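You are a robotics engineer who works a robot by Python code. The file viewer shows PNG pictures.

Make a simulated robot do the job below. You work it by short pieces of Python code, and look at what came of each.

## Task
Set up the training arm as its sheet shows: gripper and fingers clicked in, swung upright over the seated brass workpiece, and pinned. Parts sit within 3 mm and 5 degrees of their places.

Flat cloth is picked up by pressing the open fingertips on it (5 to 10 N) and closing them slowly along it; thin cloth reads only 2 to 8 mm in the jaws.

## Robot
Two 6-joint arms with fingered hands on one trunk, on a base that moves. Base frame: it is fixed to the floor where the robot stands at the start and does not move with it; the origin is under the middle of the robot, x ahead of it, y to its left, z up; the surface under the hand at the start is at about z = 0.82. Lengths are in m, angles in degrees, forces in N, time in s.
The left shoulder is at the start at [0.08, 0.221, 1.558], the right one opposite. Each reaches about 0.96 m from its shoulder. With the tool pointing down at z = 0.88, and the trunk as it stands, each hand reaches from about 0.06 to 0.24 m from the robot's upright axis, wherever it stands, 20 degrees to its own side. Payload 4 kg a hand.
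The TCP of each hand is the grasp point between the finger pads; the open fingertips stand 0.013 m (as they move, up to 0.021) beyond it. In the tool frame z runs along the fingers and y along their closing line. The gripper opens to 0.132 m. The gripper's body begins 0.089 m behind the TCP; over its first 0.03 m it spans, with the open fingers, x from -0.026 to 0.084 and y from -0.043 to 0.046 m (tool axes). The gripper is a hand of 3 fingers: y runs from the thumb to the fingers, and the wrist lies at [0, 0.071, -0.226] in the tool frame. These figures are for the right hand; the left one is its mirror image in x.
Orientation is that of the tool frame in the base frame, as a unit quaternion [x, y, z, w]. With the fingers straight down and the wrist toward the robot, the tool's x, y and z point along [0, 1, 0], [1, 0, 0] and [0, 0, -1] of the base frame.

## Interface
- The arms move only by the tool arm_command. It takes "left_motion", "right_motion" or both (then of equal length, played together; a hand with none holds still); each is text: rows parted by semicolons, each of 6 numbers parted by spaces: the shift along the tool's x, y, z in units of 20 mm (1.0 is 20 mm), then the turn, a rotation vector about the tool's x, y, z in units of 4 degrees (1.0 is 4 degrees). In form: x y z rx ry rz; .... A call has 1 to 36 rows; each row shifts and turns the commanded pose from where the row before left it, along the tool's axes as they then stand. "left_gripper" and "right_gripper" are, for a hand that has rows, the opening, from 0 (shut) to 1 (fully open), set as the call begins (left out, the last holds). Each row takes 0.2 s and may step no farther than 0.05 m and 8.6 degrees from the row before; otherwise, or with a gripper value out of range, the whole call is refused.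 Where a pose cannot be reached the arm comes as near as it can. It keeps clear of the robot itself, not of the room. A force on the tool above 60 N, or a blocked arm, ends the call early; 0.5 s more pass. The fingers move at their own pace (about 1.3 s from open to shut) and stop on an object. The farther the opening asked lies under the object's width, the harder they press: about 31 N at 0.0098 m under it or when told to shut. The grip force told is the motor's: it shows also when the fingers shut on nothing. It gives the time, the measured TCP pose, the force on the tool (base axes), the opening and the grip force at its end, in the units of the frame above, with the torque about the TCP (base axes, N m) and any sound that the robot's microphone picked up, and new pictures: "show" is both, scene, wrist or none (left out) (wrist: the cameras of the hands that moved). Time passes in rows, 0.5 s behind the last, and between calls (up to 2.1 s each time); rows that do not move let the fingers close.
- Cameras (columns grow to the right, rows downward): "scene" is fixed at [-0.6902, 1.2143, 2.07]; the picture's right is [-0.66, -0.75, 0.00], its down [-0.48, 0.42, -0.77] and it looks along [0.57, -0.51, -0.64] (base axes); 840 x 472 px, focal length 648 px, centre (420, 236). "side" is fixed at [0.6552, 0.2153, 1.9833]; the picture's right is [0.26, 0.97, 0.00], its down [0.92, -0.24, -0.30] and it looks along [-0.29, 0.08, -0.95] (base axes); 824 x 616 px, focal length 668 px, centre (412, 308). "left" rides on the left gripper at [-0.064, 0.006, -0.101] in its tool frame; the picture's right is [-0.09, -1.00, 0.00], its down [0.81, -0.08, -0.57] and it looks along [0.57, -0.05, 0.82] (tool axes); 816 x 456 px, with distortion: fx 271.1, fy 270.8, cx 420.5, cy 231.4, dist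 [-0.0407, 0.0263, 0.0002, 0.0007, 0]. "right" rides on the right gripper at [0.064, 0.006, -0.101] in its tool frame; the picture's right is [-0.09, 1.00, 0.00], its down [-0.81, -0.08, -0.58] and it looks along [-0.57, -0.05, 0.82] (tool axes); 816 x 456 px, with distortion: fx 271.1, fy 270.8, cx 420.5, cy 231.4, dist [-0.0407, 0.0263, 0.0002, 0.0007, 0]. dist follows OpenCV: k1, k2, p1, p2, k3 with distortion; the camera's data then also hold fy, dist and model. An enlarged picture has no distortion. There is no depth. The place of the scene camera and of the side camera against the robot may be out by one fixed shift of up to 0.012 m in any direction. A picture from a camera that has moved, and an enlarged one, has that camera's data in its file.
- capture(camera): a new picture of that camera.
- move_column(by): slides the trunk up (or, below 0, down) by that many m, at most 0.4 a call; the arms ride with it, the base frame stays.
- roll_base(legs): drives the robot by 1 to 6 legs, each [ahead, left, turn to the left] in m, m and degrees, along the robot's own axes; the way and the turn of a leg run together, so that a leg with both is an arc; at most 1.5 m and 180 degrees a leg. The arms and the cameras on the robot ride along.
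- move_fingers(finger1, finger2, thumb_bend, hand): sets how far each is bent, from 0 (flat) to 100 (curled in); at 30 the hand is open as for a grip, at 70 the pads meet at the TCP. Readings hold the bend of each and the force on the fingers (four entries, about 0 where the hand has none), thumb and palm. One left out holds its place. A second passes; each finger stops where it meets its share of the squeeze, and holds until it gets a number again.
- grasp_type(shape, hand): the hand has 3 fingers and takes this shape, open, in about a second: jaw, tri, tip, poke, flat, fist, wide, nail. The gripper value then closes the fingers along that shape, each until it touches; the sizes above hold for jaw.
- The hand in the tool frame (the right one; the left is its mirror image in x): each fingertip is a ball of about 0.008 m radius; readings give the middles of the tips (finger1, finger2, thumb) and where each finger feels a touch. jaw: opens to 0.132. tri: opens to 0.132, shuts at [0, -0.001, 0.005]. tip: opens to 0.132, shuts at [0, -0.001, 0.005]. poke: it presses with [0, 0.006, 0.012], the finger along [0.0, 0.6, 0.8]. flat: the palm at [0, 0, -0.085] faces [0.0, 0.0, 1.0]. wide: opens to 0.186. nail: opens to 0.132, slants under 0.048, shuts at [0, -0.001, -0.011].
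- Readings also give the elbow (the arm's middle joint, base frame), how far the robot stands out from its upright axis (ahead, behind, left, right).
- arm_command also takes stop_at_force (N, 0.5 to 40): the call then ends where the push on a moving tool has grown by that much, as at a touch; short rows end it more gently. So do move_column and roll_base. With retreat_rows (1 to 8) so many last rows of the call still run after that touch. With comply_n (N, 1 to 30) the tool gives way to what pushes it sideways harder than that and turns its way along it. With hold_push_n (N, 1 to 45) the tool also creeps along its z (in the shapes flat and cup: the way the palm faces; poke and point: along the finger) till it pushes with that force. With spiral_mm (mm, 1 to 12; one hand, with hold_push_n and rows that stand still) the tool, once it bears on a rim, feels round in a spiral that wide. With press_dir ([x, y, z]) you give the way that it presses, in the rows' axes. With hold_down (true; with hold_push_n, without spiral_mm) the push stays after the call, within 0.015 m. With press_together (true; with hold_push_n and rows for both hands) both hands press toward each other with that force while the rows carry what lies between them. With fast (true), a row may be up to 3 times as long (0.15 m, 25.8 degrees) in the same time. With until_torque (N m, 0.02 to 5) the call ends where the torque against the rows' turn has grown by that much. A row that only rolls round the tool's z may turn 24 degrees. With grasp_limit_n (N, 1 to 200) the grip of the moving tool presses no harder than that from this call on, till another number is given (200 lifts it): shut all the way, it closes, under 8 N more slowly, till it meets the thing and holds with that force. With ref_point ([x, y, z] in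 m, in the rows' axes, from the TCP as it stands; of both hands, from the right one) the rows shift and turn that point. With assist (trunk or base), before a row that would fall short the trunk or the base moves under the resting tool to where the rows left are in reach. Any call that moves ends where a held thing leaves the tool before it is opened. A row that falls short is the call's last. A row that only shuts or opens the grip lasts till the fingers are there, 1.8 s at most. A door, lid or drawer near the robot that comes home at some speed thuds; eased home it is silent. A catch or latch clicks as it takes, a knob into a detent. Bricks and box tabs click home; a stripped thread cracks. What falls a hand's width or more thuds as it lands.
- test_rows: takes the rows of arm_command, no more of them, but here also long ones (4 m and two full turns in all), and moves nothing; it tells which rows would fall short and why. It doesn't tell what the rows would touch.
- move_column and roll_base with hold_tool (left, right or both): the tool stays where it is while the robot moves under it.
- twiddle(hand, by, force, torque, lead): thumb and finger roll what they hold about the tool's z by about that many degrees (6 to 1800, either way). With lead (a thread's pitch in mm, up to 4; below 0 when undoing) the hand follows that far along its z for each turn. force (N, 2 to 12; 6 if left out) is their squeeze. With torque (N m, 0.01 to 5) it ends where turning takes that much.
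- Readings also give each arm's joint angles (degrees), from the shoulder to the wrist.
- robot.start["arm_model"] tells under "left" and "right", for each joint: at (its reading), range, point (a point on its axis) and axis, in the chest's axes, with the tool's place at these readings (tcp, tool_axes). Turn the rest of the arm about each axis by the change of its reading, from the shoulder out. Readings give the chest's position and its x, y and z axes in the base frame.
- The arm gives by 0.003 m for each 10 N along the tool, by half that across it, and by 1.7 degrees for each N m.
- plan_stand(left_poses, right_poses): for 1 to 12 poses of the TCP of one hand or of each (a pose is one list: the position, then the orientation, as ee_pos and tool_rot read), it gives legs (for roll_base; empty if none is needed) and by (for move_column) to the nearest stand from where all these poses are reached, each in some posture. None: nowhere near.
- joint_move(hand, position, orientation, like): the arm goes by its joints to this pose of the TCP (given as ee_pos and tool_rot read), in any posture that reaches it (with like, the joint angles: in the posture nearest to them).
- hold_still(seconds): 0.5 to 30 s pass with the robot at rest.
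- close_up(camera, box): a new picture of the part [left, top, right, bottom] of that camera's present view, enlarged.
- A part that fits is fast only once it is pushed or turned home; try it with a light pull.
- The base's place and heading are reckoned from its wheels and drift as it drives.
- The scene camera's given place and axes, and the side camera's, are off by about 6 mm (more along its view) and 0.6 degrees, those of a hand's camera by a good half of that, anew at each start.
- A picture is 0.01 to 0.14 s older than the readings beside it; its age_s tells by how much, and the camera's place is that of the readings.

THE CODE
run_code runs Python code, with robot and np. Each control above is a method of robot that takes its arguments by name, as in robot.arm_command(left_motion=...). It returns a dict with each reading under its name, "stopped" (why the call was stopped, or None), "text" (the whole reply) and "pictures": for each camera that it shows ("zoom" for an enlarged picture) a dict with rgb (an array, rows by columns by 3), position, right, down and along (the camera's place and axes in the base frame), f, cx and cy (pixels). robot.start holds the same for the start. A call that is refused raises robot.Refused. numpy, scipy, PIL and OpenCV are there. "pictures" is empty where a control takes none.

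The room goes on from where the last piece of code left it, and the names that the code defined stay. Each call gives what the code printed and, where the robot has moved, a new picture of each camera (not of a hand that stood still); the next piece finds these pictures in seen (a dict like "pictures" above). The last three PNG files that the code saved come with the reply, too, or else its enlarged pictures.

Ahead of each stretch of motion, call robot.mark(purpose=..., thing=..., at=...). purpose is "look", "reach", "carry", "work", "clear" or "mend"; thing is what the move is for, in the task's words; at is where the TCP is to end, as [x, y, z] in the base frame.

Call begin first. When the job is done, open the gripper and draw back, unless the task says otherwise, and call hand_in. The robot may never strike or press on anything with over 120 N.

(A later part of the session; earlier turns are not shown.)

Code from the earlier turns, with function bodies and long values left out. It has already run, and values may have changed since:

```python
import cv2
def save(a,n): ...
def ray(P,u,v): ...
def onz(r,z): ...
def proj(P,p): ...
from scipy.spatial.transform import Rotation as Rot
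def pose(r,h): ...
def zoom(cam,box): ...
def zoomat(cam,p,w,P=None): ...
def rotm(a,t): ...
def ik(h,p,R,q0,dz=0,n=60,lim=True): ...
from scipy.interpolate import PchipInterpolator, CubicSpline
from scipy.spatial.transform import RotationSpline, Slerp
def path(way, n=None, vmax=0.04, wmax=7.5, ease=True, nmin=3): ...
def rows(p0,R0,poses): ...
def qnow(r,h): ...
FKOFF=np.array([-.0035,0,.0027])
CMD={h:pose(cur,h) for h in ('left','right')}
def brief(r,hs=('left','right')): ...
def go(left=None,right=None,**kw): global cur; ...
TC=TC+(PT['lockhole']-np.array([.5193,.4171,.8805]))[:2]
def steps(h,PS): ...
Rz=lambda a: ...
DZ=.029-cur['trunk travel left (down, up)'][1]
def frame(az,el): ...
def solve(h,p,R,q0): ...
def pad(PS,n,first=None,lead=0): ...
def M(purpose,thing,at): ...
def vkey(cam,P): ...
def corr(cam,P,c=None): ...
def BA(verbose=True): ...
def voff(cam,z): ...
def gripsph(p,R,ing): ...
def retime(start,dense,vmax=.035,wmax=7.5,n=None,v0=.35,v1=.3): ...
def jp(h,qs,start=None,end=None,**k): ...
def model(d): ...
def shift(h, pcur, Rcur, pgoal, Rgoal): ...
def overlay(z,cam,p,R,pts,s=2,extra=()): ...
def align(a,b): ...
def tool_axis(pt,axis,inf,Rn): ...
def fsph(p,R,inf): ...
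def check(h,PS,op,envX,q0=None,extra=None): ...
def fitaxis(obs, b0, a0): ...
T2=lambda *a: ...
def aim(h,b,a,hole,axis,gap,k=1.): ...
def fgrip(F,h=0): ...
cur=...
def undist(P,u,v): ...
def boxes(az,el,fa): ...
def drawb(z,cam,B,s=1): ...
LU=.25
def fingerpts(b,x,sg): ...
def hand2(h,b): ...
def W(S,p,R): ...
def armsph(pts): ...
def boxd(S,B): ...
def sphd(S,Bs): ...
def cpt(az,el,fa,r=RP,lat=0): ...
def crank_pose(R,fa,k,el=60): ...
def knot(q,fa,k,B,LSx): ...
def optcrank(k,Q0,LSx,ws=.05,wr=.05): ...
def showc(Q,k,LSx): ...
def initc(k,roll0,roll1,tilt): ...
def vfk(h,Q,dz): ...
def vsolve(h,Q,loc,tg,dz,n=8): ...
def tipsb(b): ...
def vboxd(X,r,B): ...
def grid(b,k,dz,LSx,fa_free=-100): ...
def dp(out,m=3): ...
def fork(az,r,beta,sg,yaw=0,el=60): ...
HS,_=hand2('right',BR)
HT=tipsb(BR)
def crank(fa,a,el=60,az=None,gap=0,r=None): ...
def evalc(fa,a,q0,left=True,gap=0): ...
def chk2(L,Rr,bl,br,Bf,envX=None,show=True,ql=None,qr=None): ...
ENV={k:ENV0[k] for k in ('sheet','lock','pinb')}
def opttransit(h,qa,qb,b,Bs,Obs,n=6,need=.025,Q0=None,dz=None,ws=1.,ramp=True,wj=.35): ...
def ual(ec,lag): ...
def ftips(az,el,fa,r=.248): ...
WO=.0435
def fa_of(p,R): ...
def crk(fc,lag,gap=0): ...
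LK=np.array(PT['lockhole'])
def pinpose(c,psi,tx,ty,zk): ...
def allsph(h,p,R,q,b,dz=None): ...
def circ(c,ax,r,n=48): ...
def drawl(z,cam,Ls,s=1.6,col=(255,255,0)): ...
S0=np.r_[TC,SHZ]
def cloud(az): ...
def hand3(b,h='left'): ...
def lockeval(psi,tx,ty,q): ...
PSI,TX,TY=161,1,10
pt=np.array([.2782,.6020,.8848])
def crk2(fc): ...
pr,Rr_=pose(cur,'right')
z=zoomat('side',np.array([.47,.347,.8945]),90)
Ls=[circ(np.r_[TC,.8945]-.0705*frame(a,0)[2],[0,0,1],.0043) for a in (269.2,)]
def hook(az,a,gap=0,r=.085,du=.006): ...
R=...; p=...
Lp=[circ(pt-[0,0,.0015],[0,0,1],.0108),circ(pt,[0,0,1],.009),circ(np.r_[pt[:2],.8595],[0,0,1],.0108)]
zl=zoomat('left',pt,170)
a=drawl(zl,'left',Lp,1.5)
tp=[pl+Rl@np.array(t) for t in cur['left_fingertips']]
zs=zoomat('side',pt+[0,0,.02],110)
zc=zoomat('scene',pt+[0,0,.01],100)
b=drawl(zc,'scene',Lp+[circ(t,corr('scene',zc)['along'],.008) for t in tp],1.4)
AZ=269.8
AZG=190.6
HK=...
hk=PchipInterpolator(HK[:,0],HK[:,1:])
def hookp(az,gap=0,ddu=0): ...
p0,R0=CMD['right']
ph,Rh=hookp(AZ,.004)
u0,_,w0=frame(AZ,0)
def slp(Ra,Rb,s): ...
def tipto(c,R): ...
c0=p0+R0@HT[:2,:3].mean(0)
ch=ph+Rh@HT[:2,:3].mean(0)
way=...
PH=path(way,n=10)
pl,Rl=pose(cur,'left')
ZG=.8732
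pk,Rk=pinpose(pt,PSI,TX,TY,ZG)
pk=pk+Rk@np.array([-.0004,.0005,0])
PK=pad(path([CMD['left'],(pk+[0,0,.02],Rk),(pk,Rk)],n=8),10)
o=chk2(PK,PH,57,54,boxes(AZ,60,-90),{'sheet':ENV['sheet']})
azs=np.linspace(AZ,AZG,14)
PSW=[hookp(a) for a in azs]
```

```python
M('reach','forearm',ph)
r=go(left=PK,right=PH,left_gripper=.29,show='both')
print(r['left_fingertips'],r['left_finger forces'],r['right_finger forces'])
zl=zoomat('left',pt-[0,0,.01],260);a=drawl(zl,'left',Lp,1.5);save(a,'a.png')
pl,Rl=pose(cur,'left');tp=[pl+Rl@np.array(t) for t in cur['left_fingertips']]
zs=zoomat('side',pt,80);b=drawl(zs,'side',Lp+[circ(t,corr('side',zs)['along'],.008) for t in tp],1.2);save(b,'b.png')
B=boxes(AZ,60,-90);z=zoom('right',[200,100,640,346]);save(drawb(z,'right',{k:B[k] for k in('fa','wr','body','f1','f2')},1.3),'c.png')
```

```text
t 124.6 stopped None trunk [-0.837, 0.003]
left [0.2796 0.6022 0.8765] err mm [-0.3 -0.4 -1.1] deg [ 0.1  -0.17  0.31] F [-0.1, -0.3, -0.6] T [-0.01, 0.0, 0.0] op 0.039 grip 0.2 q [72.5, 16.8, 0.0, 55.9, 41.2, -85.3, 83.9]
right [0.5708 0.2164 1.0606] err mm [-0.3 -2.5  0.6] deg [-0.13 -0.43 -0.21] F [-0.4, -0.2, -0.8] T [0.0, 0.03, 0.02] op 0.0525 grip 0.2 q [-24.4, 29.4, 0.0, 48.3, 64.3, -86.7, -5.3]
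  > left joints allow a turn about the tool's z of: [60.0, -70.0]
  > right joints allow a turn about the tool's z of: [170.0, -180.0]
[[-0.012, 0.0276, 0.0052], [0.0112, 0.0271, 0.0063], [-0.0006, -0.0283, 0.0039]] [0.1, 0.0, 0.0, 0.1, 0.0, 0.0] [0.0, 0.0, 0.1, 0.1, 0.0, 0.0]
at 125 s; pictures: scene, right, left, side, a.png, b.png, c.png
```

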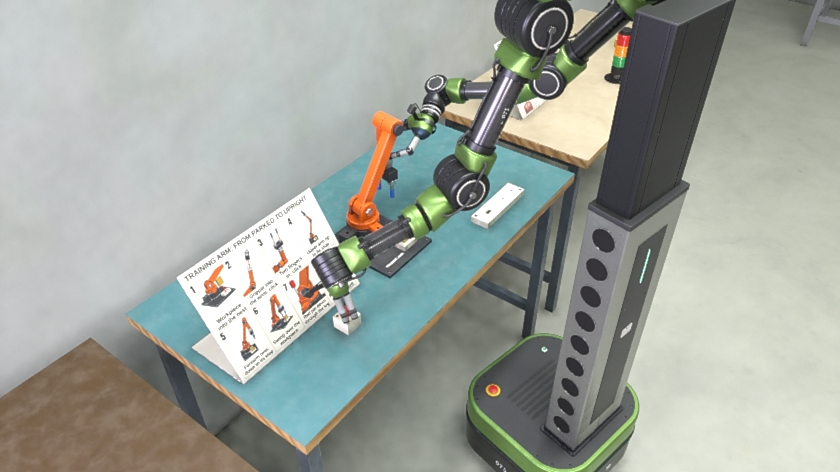

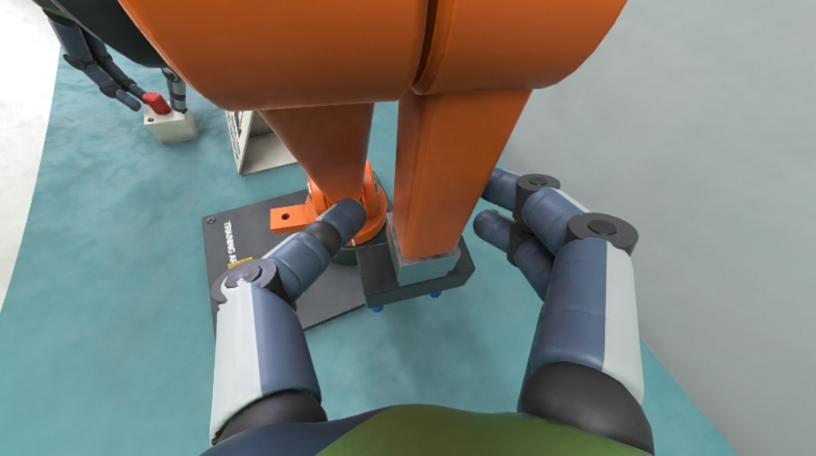

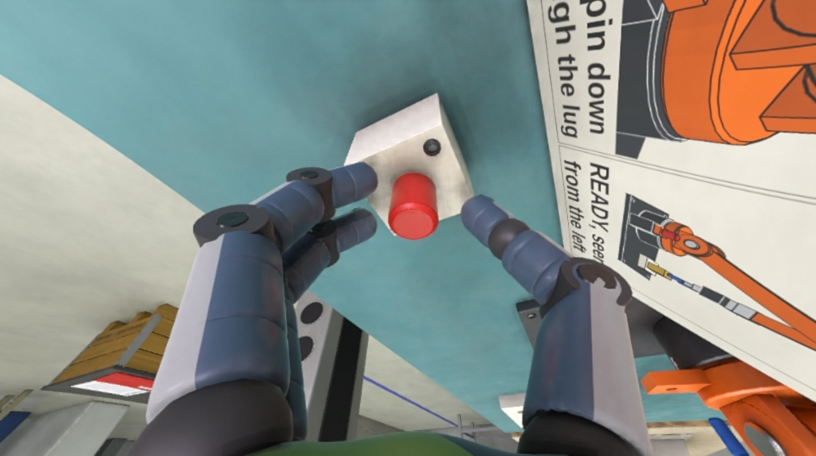

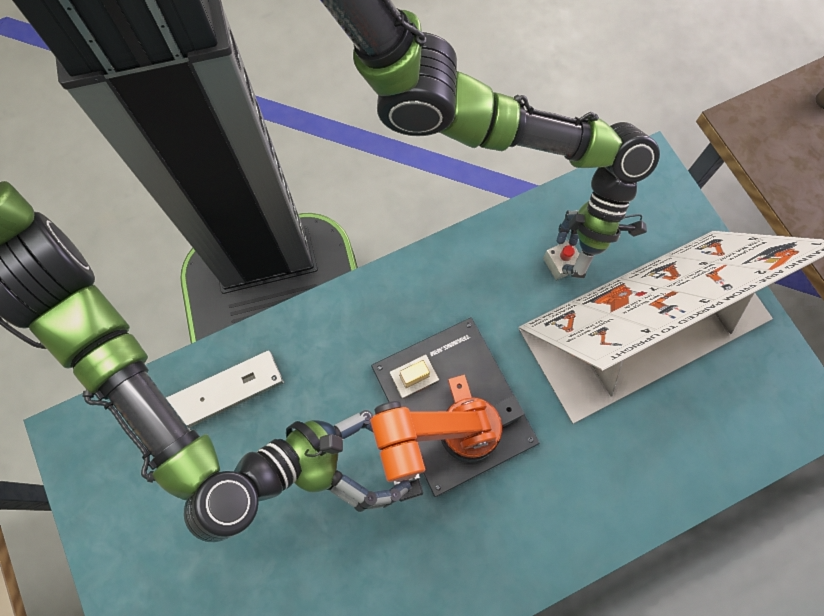

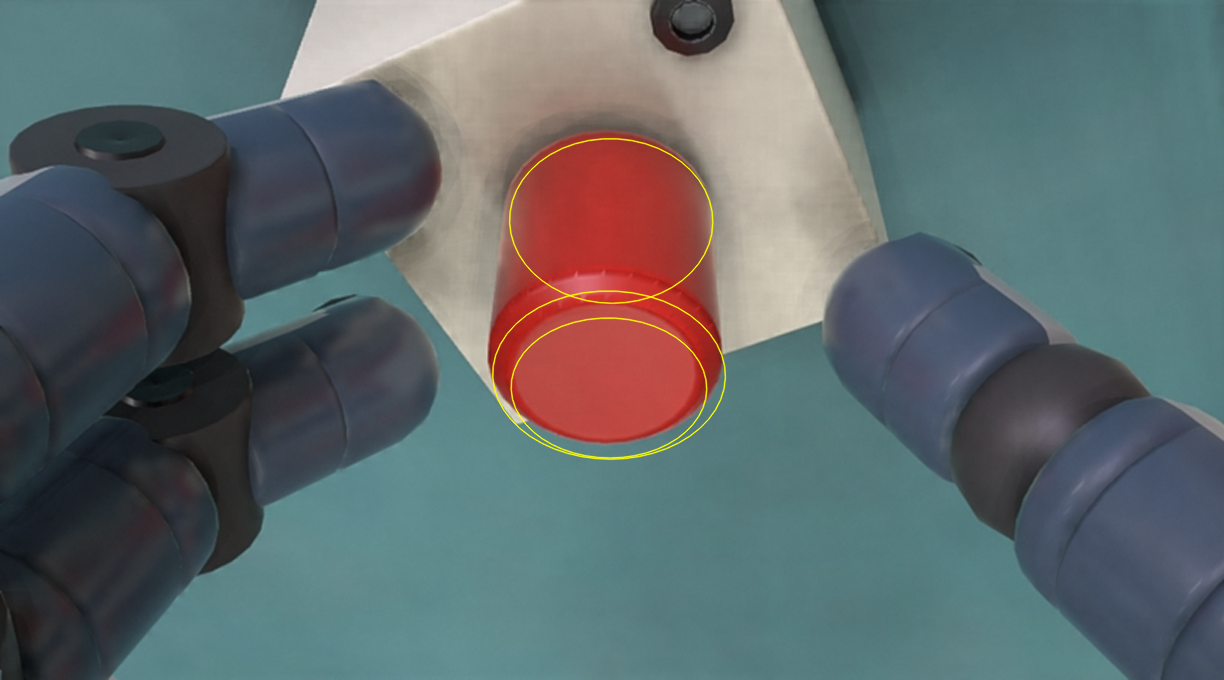

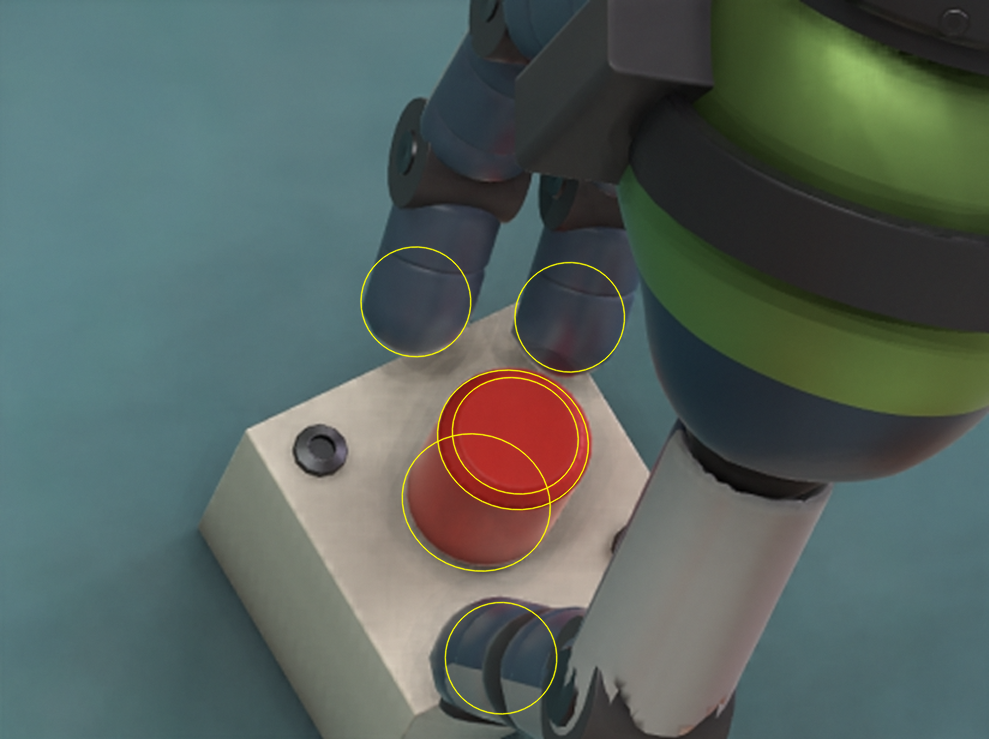

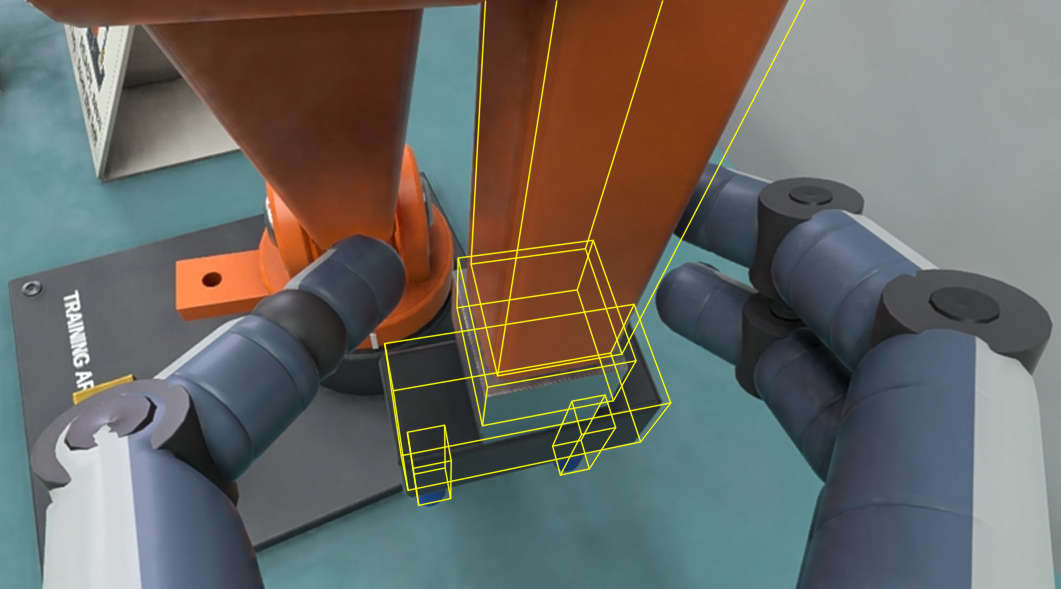

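```python
pk2=CMD['left'][0]+Rk@np.array([-.0011,0,0])+[0,0,.0005]
M('reach','red pin',pk2)
r=go(left=[(pk2,Rk)]*3,left_gripper=0.,grasp_limit_n=12,show='wrist')
print(r['left_fingertips'],r['left_bend'],r['left_finger forces'],r.get('left_touch'),r.get('left_mean force'))
zl=zoomat('left',pt-[0,0,.01],260);a=drawl(zl,'left',Lp,1.5);save(a,'a.png')
zs=zoomat('side',pt,80);b=drawl(zs,'side',Lp,1.2);save(b,'b.png')
```

```text
t 125.8 stopped None trunk [-0.837, 0.003]
left [0.2805 0.6028 0.8763] err mm [ 0.2 -0.9 -1.6] deg [ 0.1  -0.17  0.31] F [-0.5, -0.3, 1.2] T [-0.02, -0.01, 0.03] op 0.0127 grip 6.0 q [72.5, 17.2, 0.0, 55.5, 41.2, -85.2, 83.8]
  > left joints allow a turn about the tool's z of: [60.0, -70.0]
[[-0.012, 0.0154, 0.0051], [0.0117, 0.0168, 0.005], [0.0001, -0.0152, 0.0056]] [65.0, 64.0, 67.0] [1.0, 1.2, 0.0, 0.0, 2.4, 0.0] [[-0.006, 0.0108, 0.0062], [0.0065, 0.012, 0.0055], [-0.0001, -0.008, 0.0058]] [0.09, 0.12, 0.18]
at 126 s; pictures: scene, left, side, a.png, b.png
```

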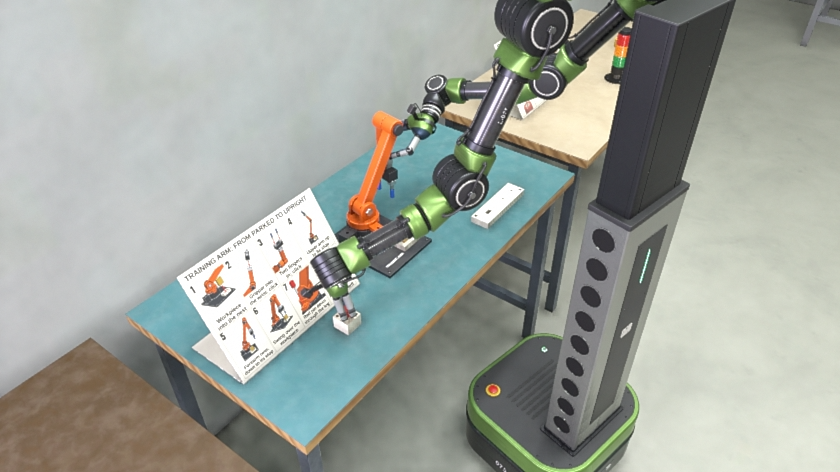

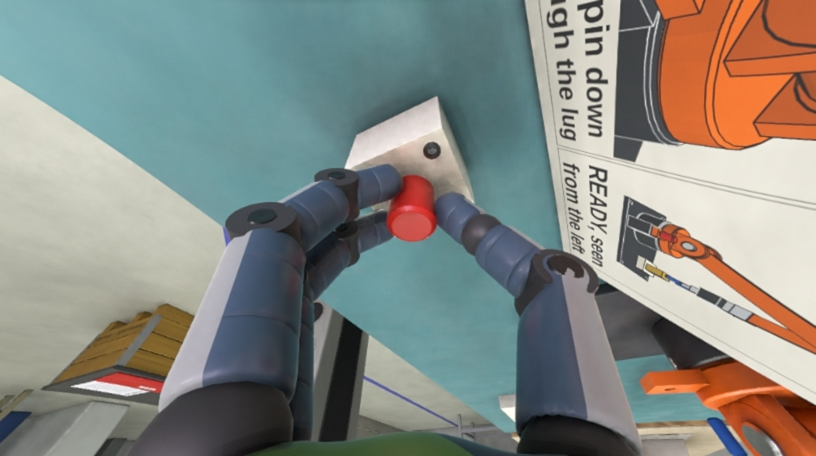

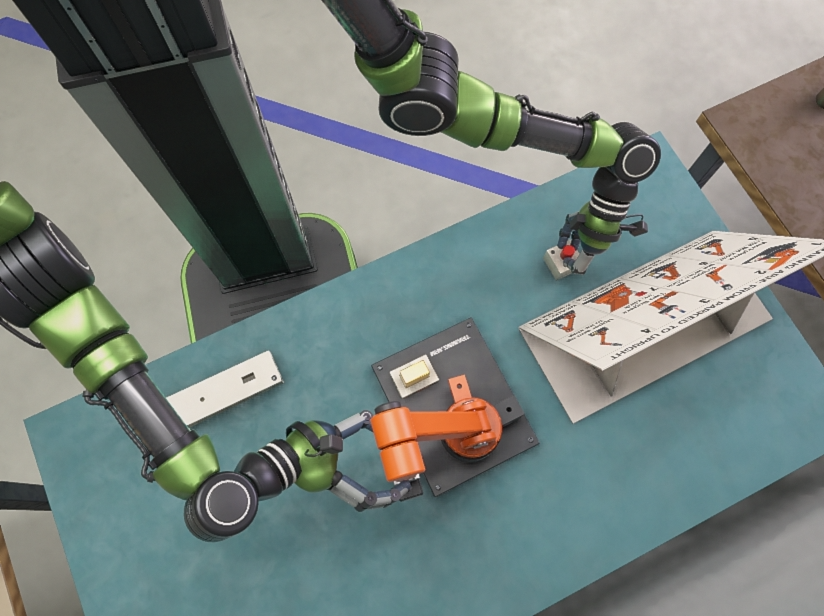

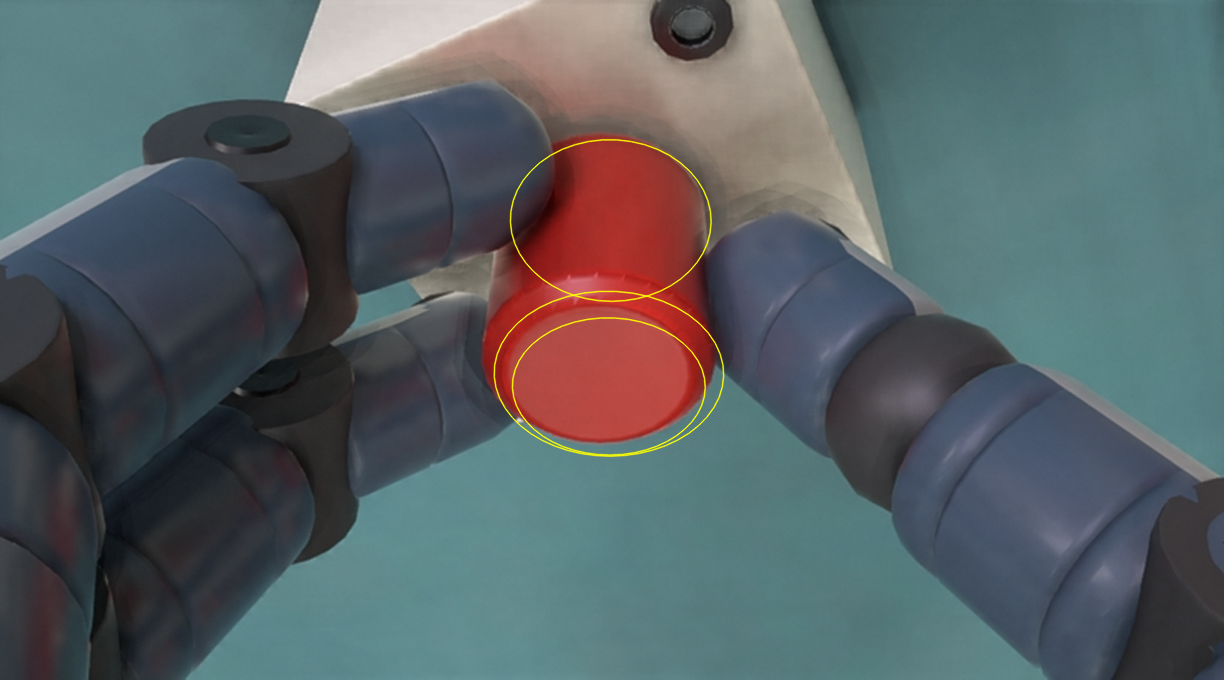

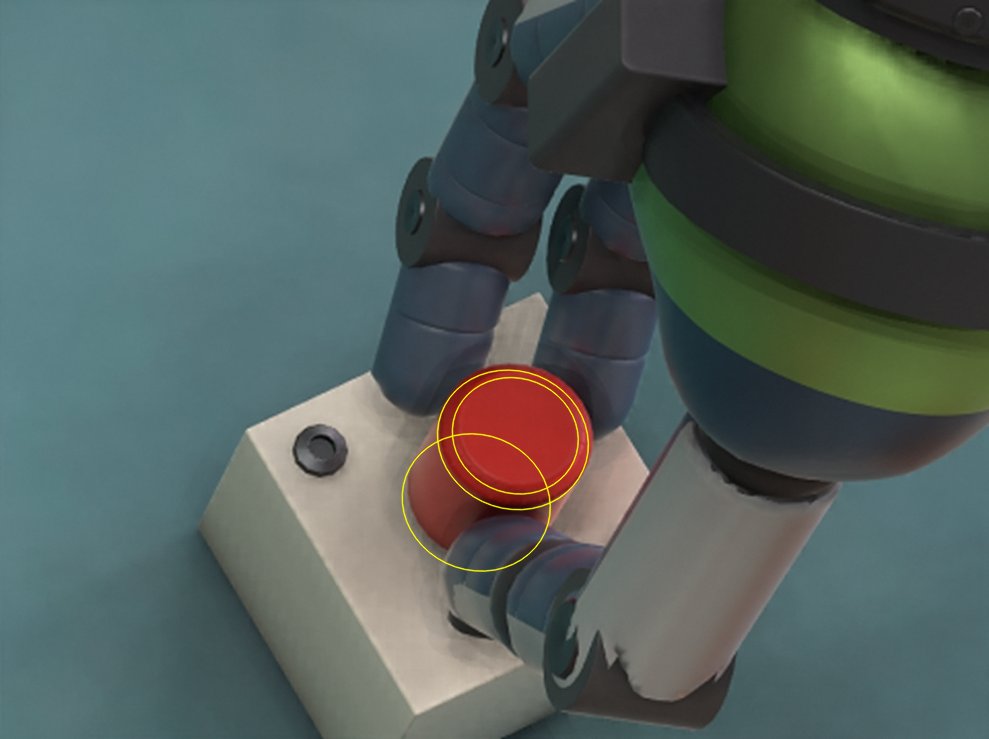

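```python
HK[:,1]=[34,33,30,26,24,23];hk=PchipInterpolator(HK[:,0],HK[:,1:])
dense=[hookp(AZ,g) for g in (.003,.002,.001,0)]+[hookp(a) for a in np.linspace(AZ-.5,192.6,150)]
PSW=retime(CMD['right'],dense,vmax=.012,wmax=5,v0=.25,v1=.2);n=len(PSW);print(n,steps('right',PSW))
zz=np.r_[0,0,.001,.004,.008,.013,.019,.026,.034,.043,.052,.061,.069,.075,.078]
pk3=CMD['left'][0].copy();PLl=pad([(pk3+[0,0,z],Rk) for z in zz],n)
t=robot.test_rows(left_motion=rows(*CMD['left'],PLl),right_motion=rows(*CMD['right'],PSW))['text'];assert 'short' not in t,t
q=qnow(cur,'right');cam=np.array([[.07,.006,-.108,.02],[.084,0,-.089,0]])
print([round(sphd(W(cam,*hookp(a)),cloud(a)).min()*1000) for a in (269,245,220,192)])
M('work','training arm',PSW[-1][0])
r=go(left=PLl,right=PSW,show='both')
print(r['left_fingertips'],r['left_finger forces'],r.get('left_touch'),r['right_finger forces'],r.get('right_touch'))
zs=zoomat('side',LK+[0,-.01,.01],90);save(drawl(zs,'side',[circ(np.r_[LK[:2],.8945],[0,0,1],.00455)],1.5),'a.png')
B=boxes(194,60,-90);z=zoomat('scene',np.array([.47,.33,1.0]),260);save(drawb(z,'scene',B,1.6),'b.png')
```

```text
22 (np.float64(0.010016824623851532), np.float64(3.3210266129863997))
[27, 34, 39, 40]
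t 130.9 stopped None trunk [-0.837, 0.003]
left [0.2794 0.6021 0.9551] err mm [-0.9 -1.6 -0.8] deg [ 0.1  -0.17  0.31] F [0.1, -0.6, 0.3] T [-0.03, 0.01, -0.01] op 0.0146 grip 11.8 q [72.4, 13.2, 0.0, 74.6, 41.3, -96.6, 93.9]
right [0.4083 0.2797 1.0654] err mm [-1.4 -6.1 -1.8] deg [-0.38 -0.22  0.15] F [-0.8, -7.0, -1.0] T [0.02, -0.01, -0.15] op 0.0528 grip 0.1 q [-64.7, 4.0, 0.0, 88.3, 1.1, -27.0, 110.8]
  > left joints allow a turn about the tool's z of: [30.0, -70.0]
  > right joints allow a turn about the tool's z of: [10.0, -320.0]
[[-0.0119, 0.0148, 0.0054], [0.0111, 0.0161, 0.0053], [-0.0003, -0.0135, 0.0034]] [4.6, 6.0, 0.1, 0.0, 10.6, 0.1] [[-0.0068, 0.0112, 0.005], [0.0089, 0.0118, 0.0037], [0.0008, -0.007, 0.0039]] [4.7, 1.8, 0.0, 0.0, 0.1, 0.0] [[0.0114, 0.0292, 0.0056], [-0.0114, 0.028, 0.0052], None]
at 131 s; pictures: scene, right, left, side, a.png, b.png
```

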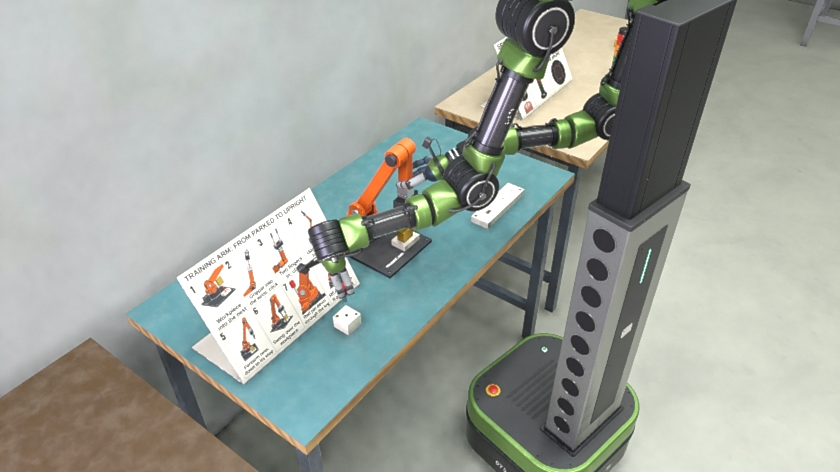

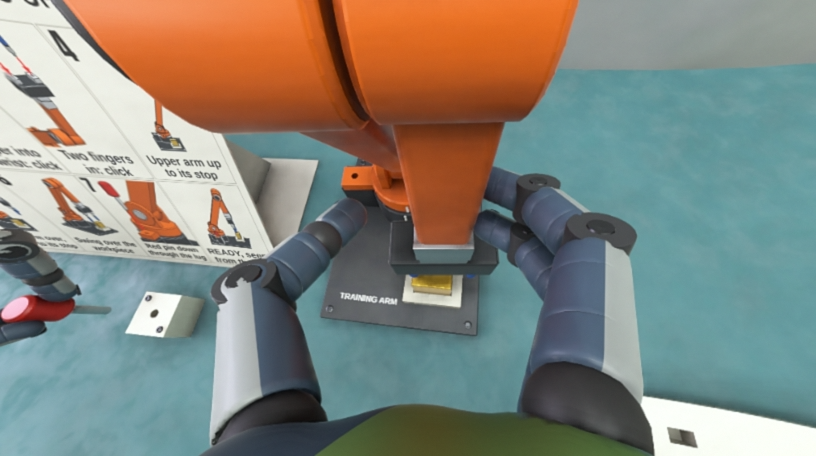

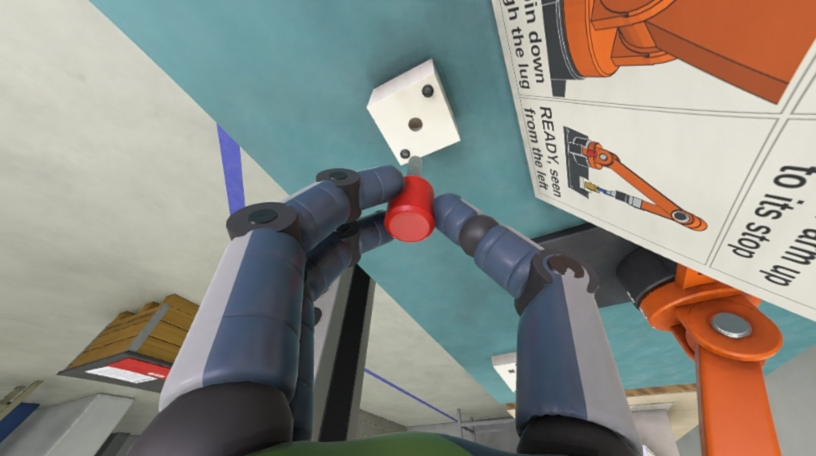

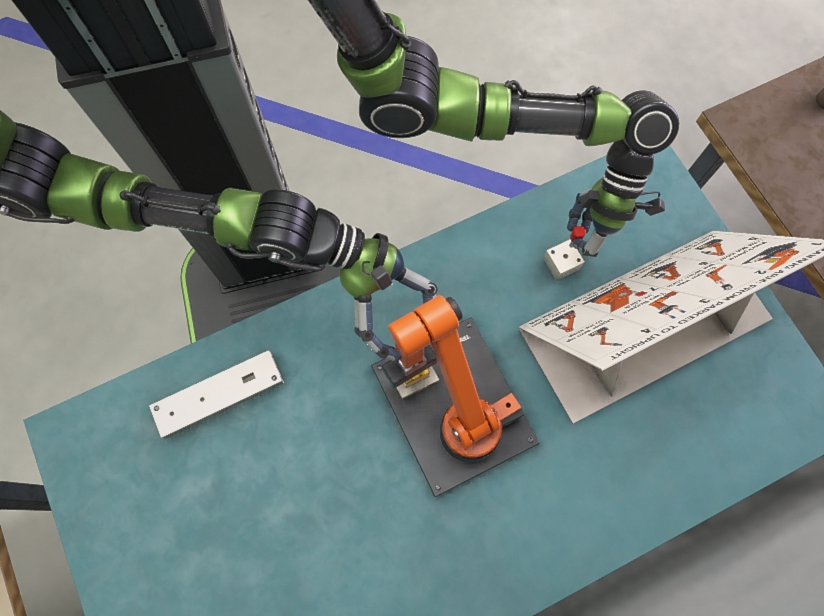

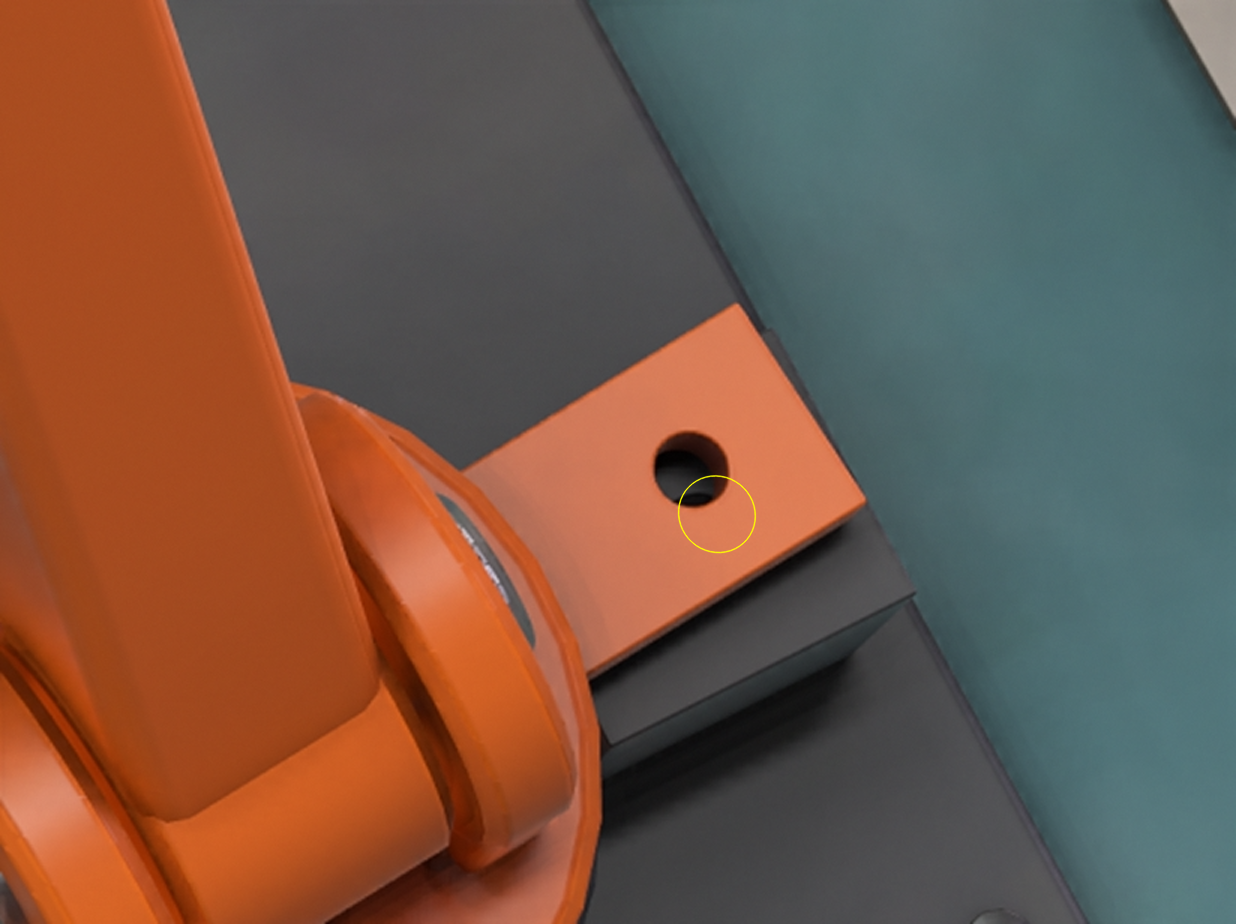

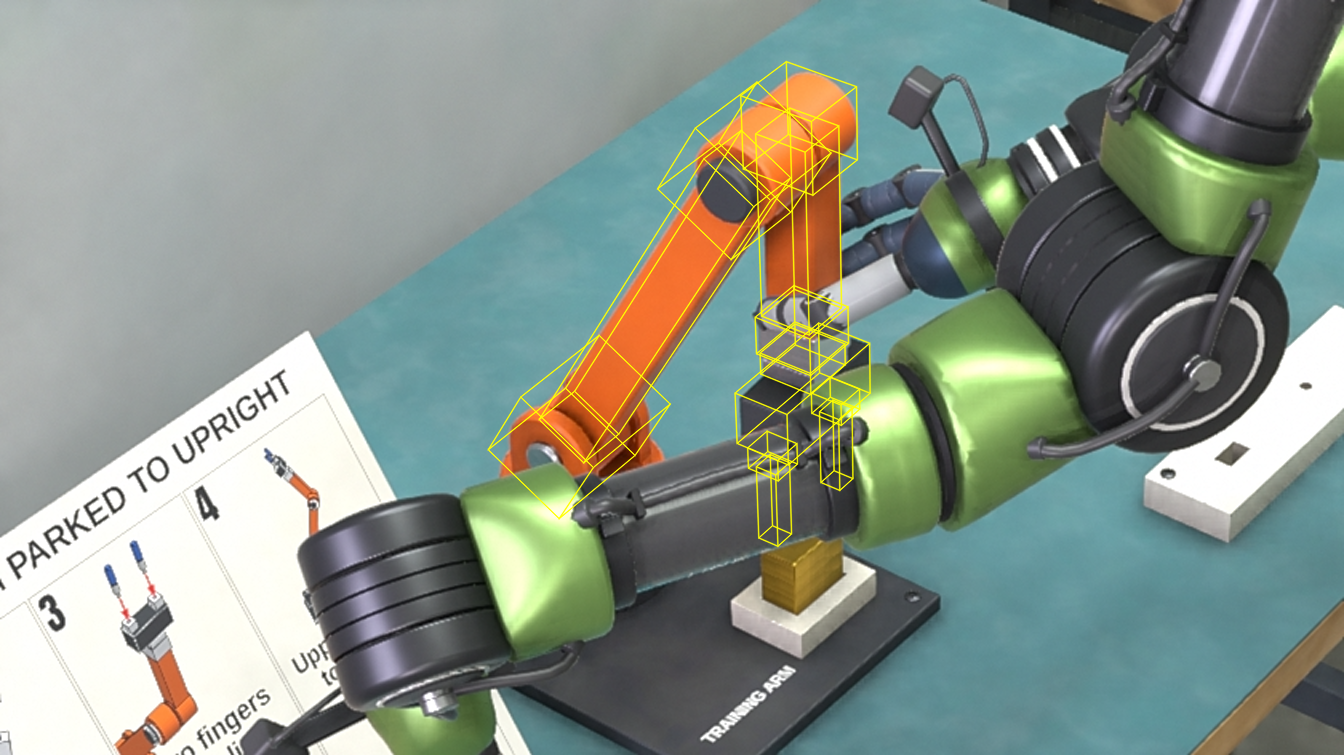

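```python
for p_,w_,uv,s in (([.58,.275,1.3],150,(1185.5,330.5),1.6),([.56,.26,1.05],240,(980.5,282.5),1.4),([.56,.27,1.15],260,(840.5,320),1.3),(np.r_[TC,.91]+[0,.02,0],130,(732.5,335.5),1.3)):
    z=zoomat('side',np.array(p_),w_);print(onz(ray(corr('side',z),uv[0]/s,uv[1]/s),.8804).round(5))
def lughole(show=True):
    z=zoomat('side',LK+[0,0,.014],60);Q=corr('side',z);im=z['rgb'].astype(float);c=proj(Q,np.r_[LK[:2],.8945])
    m=(im[...,0]<165).astype(np.uint8);n,lab,st,cen=cv2.connectedComponentsWithStats(m)
    ks=[k for k in range(1,n) if 2500<st[k,4]<7000];k=min(ks,key=lambda k:np.linalg.norm(cen[k]-c))
    cs=max(cv2.findContours((lab==k).astype(np.uint8),cv2.RETR_EXTERNAL,cv2.CHAIN_APPROX_NONE)[0],key=len);(x,y),ax,_=cv2.fitEllipse(cs)
    p=onz(ray(Q,x+.5,y+.5),.8945);return p,ax,z
p,ax,z=lughole();ang=lambda p:np.degrees(np.arctan2(p[1]-TC[1],p[0]-TC[0]))
print(p,ax,'to go',ang(p)-ang(LK),'r',np.linalg.norm(p[:2]-TC),np.linalg.norm(LK[:2]-TC))
save(drawl(z,'side',[circ(np.r_[LK[:2],.8945],[0,0,1],.00455),circ(p,[0,0,1],.0045)],1.3),'a.png')
pl,Rl=pose(cur,'left');kc=pl+Rl@np.array([0,.003,.0045])
zL=zoomat('left',kc-[0,0,.018],200);save(cv2.resize(zL['rgb'],None,fx=2,fy=2,interpolation=cv2.INTER_CUBIC),'b.png')
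zR=zoom('right',[0,265,150,349]);zS=zoomat('side',kc-[0,0,.018],60);zC=zoomat('scene',kc-[0,0,.018],70)
save(np.vstack([np.hstack([zR['rgb'][:456,:816],zC['rgb'][:456,:816]]),np.hstack([zS['rgb'][:,:816],np.zeros((zS['rgb'].shape[0],816,3),np.uint8)])]),'c.png');print(zR['rgb'].shape,zC['rgb'].shape,zS['rgb'].shape)
```

```text
[0.5198 0.417  0.8804]
[0.5199 0.4172 0.8804]
[0.5198 0.4173 0.8804]
[0.52   0.417  0.8804]
[0.5143 0.4157 0.8945] (74.10977172851562, 78.11551666259766) to go 4.855015204507666 r 0.07028552392373827 0.07027690492224178
Traceback (most recent call last):
  File "code107", line 16, in <module>
    save(np.vstack([np.hstack([zR['rgb'][:456,:816],zC['rgb'][:456,:816]]),np.hstack([zS['rgb'][:,:816],np.zeros((zS['rgb'].shape[0],816,3),np.uint8)])]),'c.png');print(zR['rgb'].shape,zC['rgb'].shape,zS['rgb'].shape)
                    ~~~~~~~~~^^^^^^^^^^^^^^^^^^^^^^^^^^^^^^^^^^^^^^^^^^^^^
ValueError: all the input array dimensions except for the concatenation axis must match exactly, but along dimension 0, the array at index 0 has size 453 and the array at index 1 has size 456
at 131 s; pictures: a.png, b.png
```

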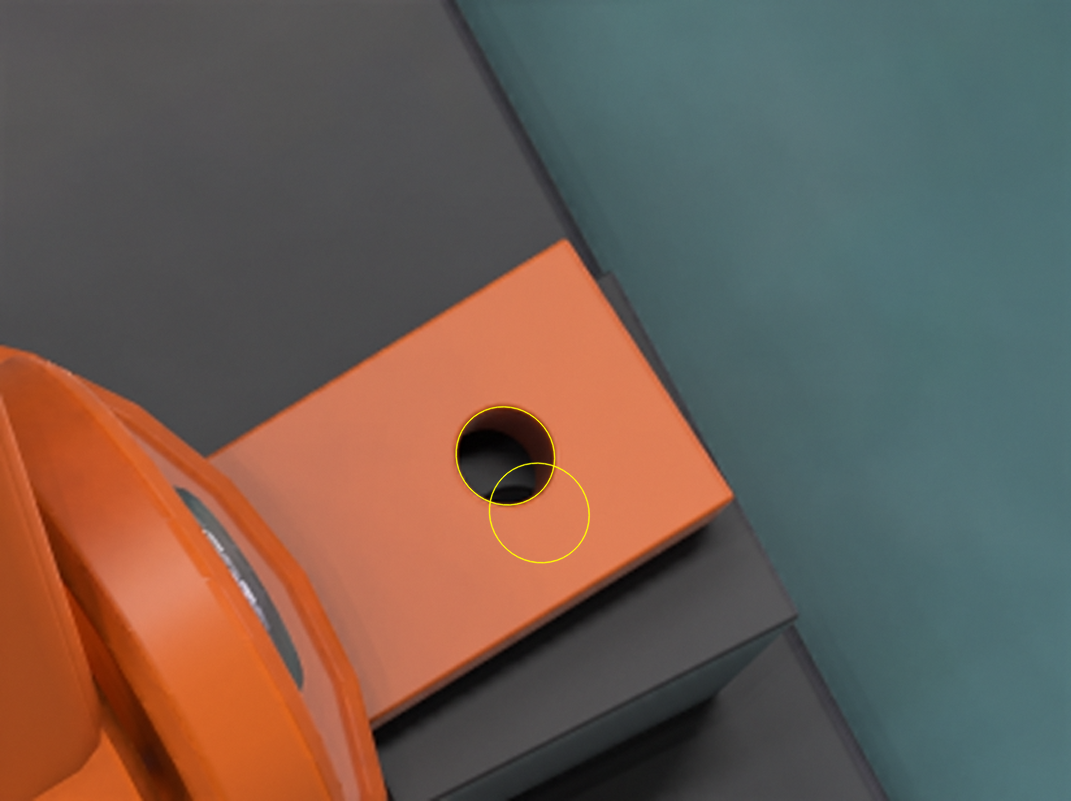

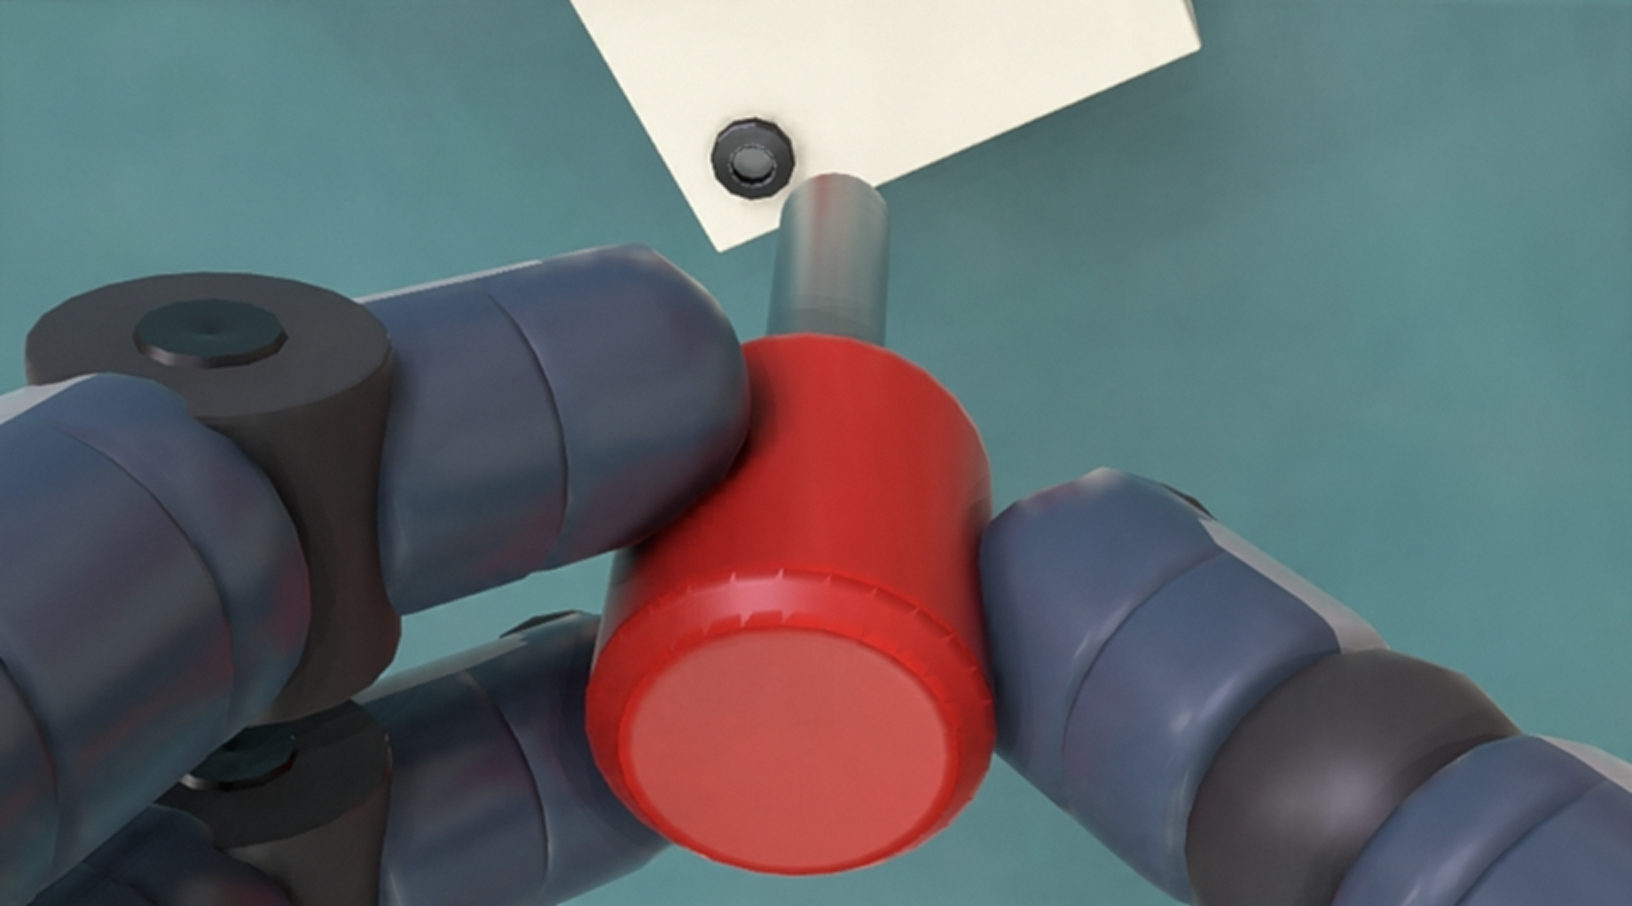

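```python
LK=np.array([.51988,.41712,.8804]);azc=192.6
def turn(da,n):
    p0,R0=CMD['right'];c=np.r_[TC,0];v=np.r_[.6,np.ones(n-3),.7,.35] if n>3 else np.ones(n)
    return [(c+Rz(a)@(p0-c),Rz(a*.6)@R0) for a in da*np.cumsum(v)/v.sum()]
def turn(da,n):
    p0,R0=CMD['right'];c=np.r_[TC,0];v=np.r_[.6,np.ones(n-3),.7,.35] if n>3 else np.ones(n)
    return [(c+Rz(a)@(p0-c),Rz(a)@R0) for a in da*np.cumsum(v)/v.sum()]
PS=turn(-4.3,6)
M('work','training arm',PS[-1][0])
r=go(right=PS)
p,ax,z=lughole();print(p,ax,'to go',ang(p)-ang(LK),'mm',((p-LK)[:2]*1000).round(2))
save(drawl(z,'side',[circ(np.r_[LK[:2],.8945],[0,0,1],.0045)],1.3),'a.png')
```

```text
t 132.7 stopped None trunk [-0.837, 0.003]
right [0.4039 0.2906 1.0665] err mm [-1.4 -4.7 -0.7] deg [-0.12 -0.56 -0.07] F [-1.5, -6.8, 1.4] T [-0.03, -0.04, -0.15] op 0.0528 grip 0.0 q [-67.8, 6.3, 0.0, 85.2, -14.8, -26.7, 128.0]
  > right joints allow a turn about the tool's z of: [10.0, -170.0]
[0.5199 0.4171 0.8945] (74.35064697265625, 78.50157165527344) to go -0.028233326684215854 mm [ 0.04 -0.03]
at 133 s; pictures: scene, right, side, a.png
```

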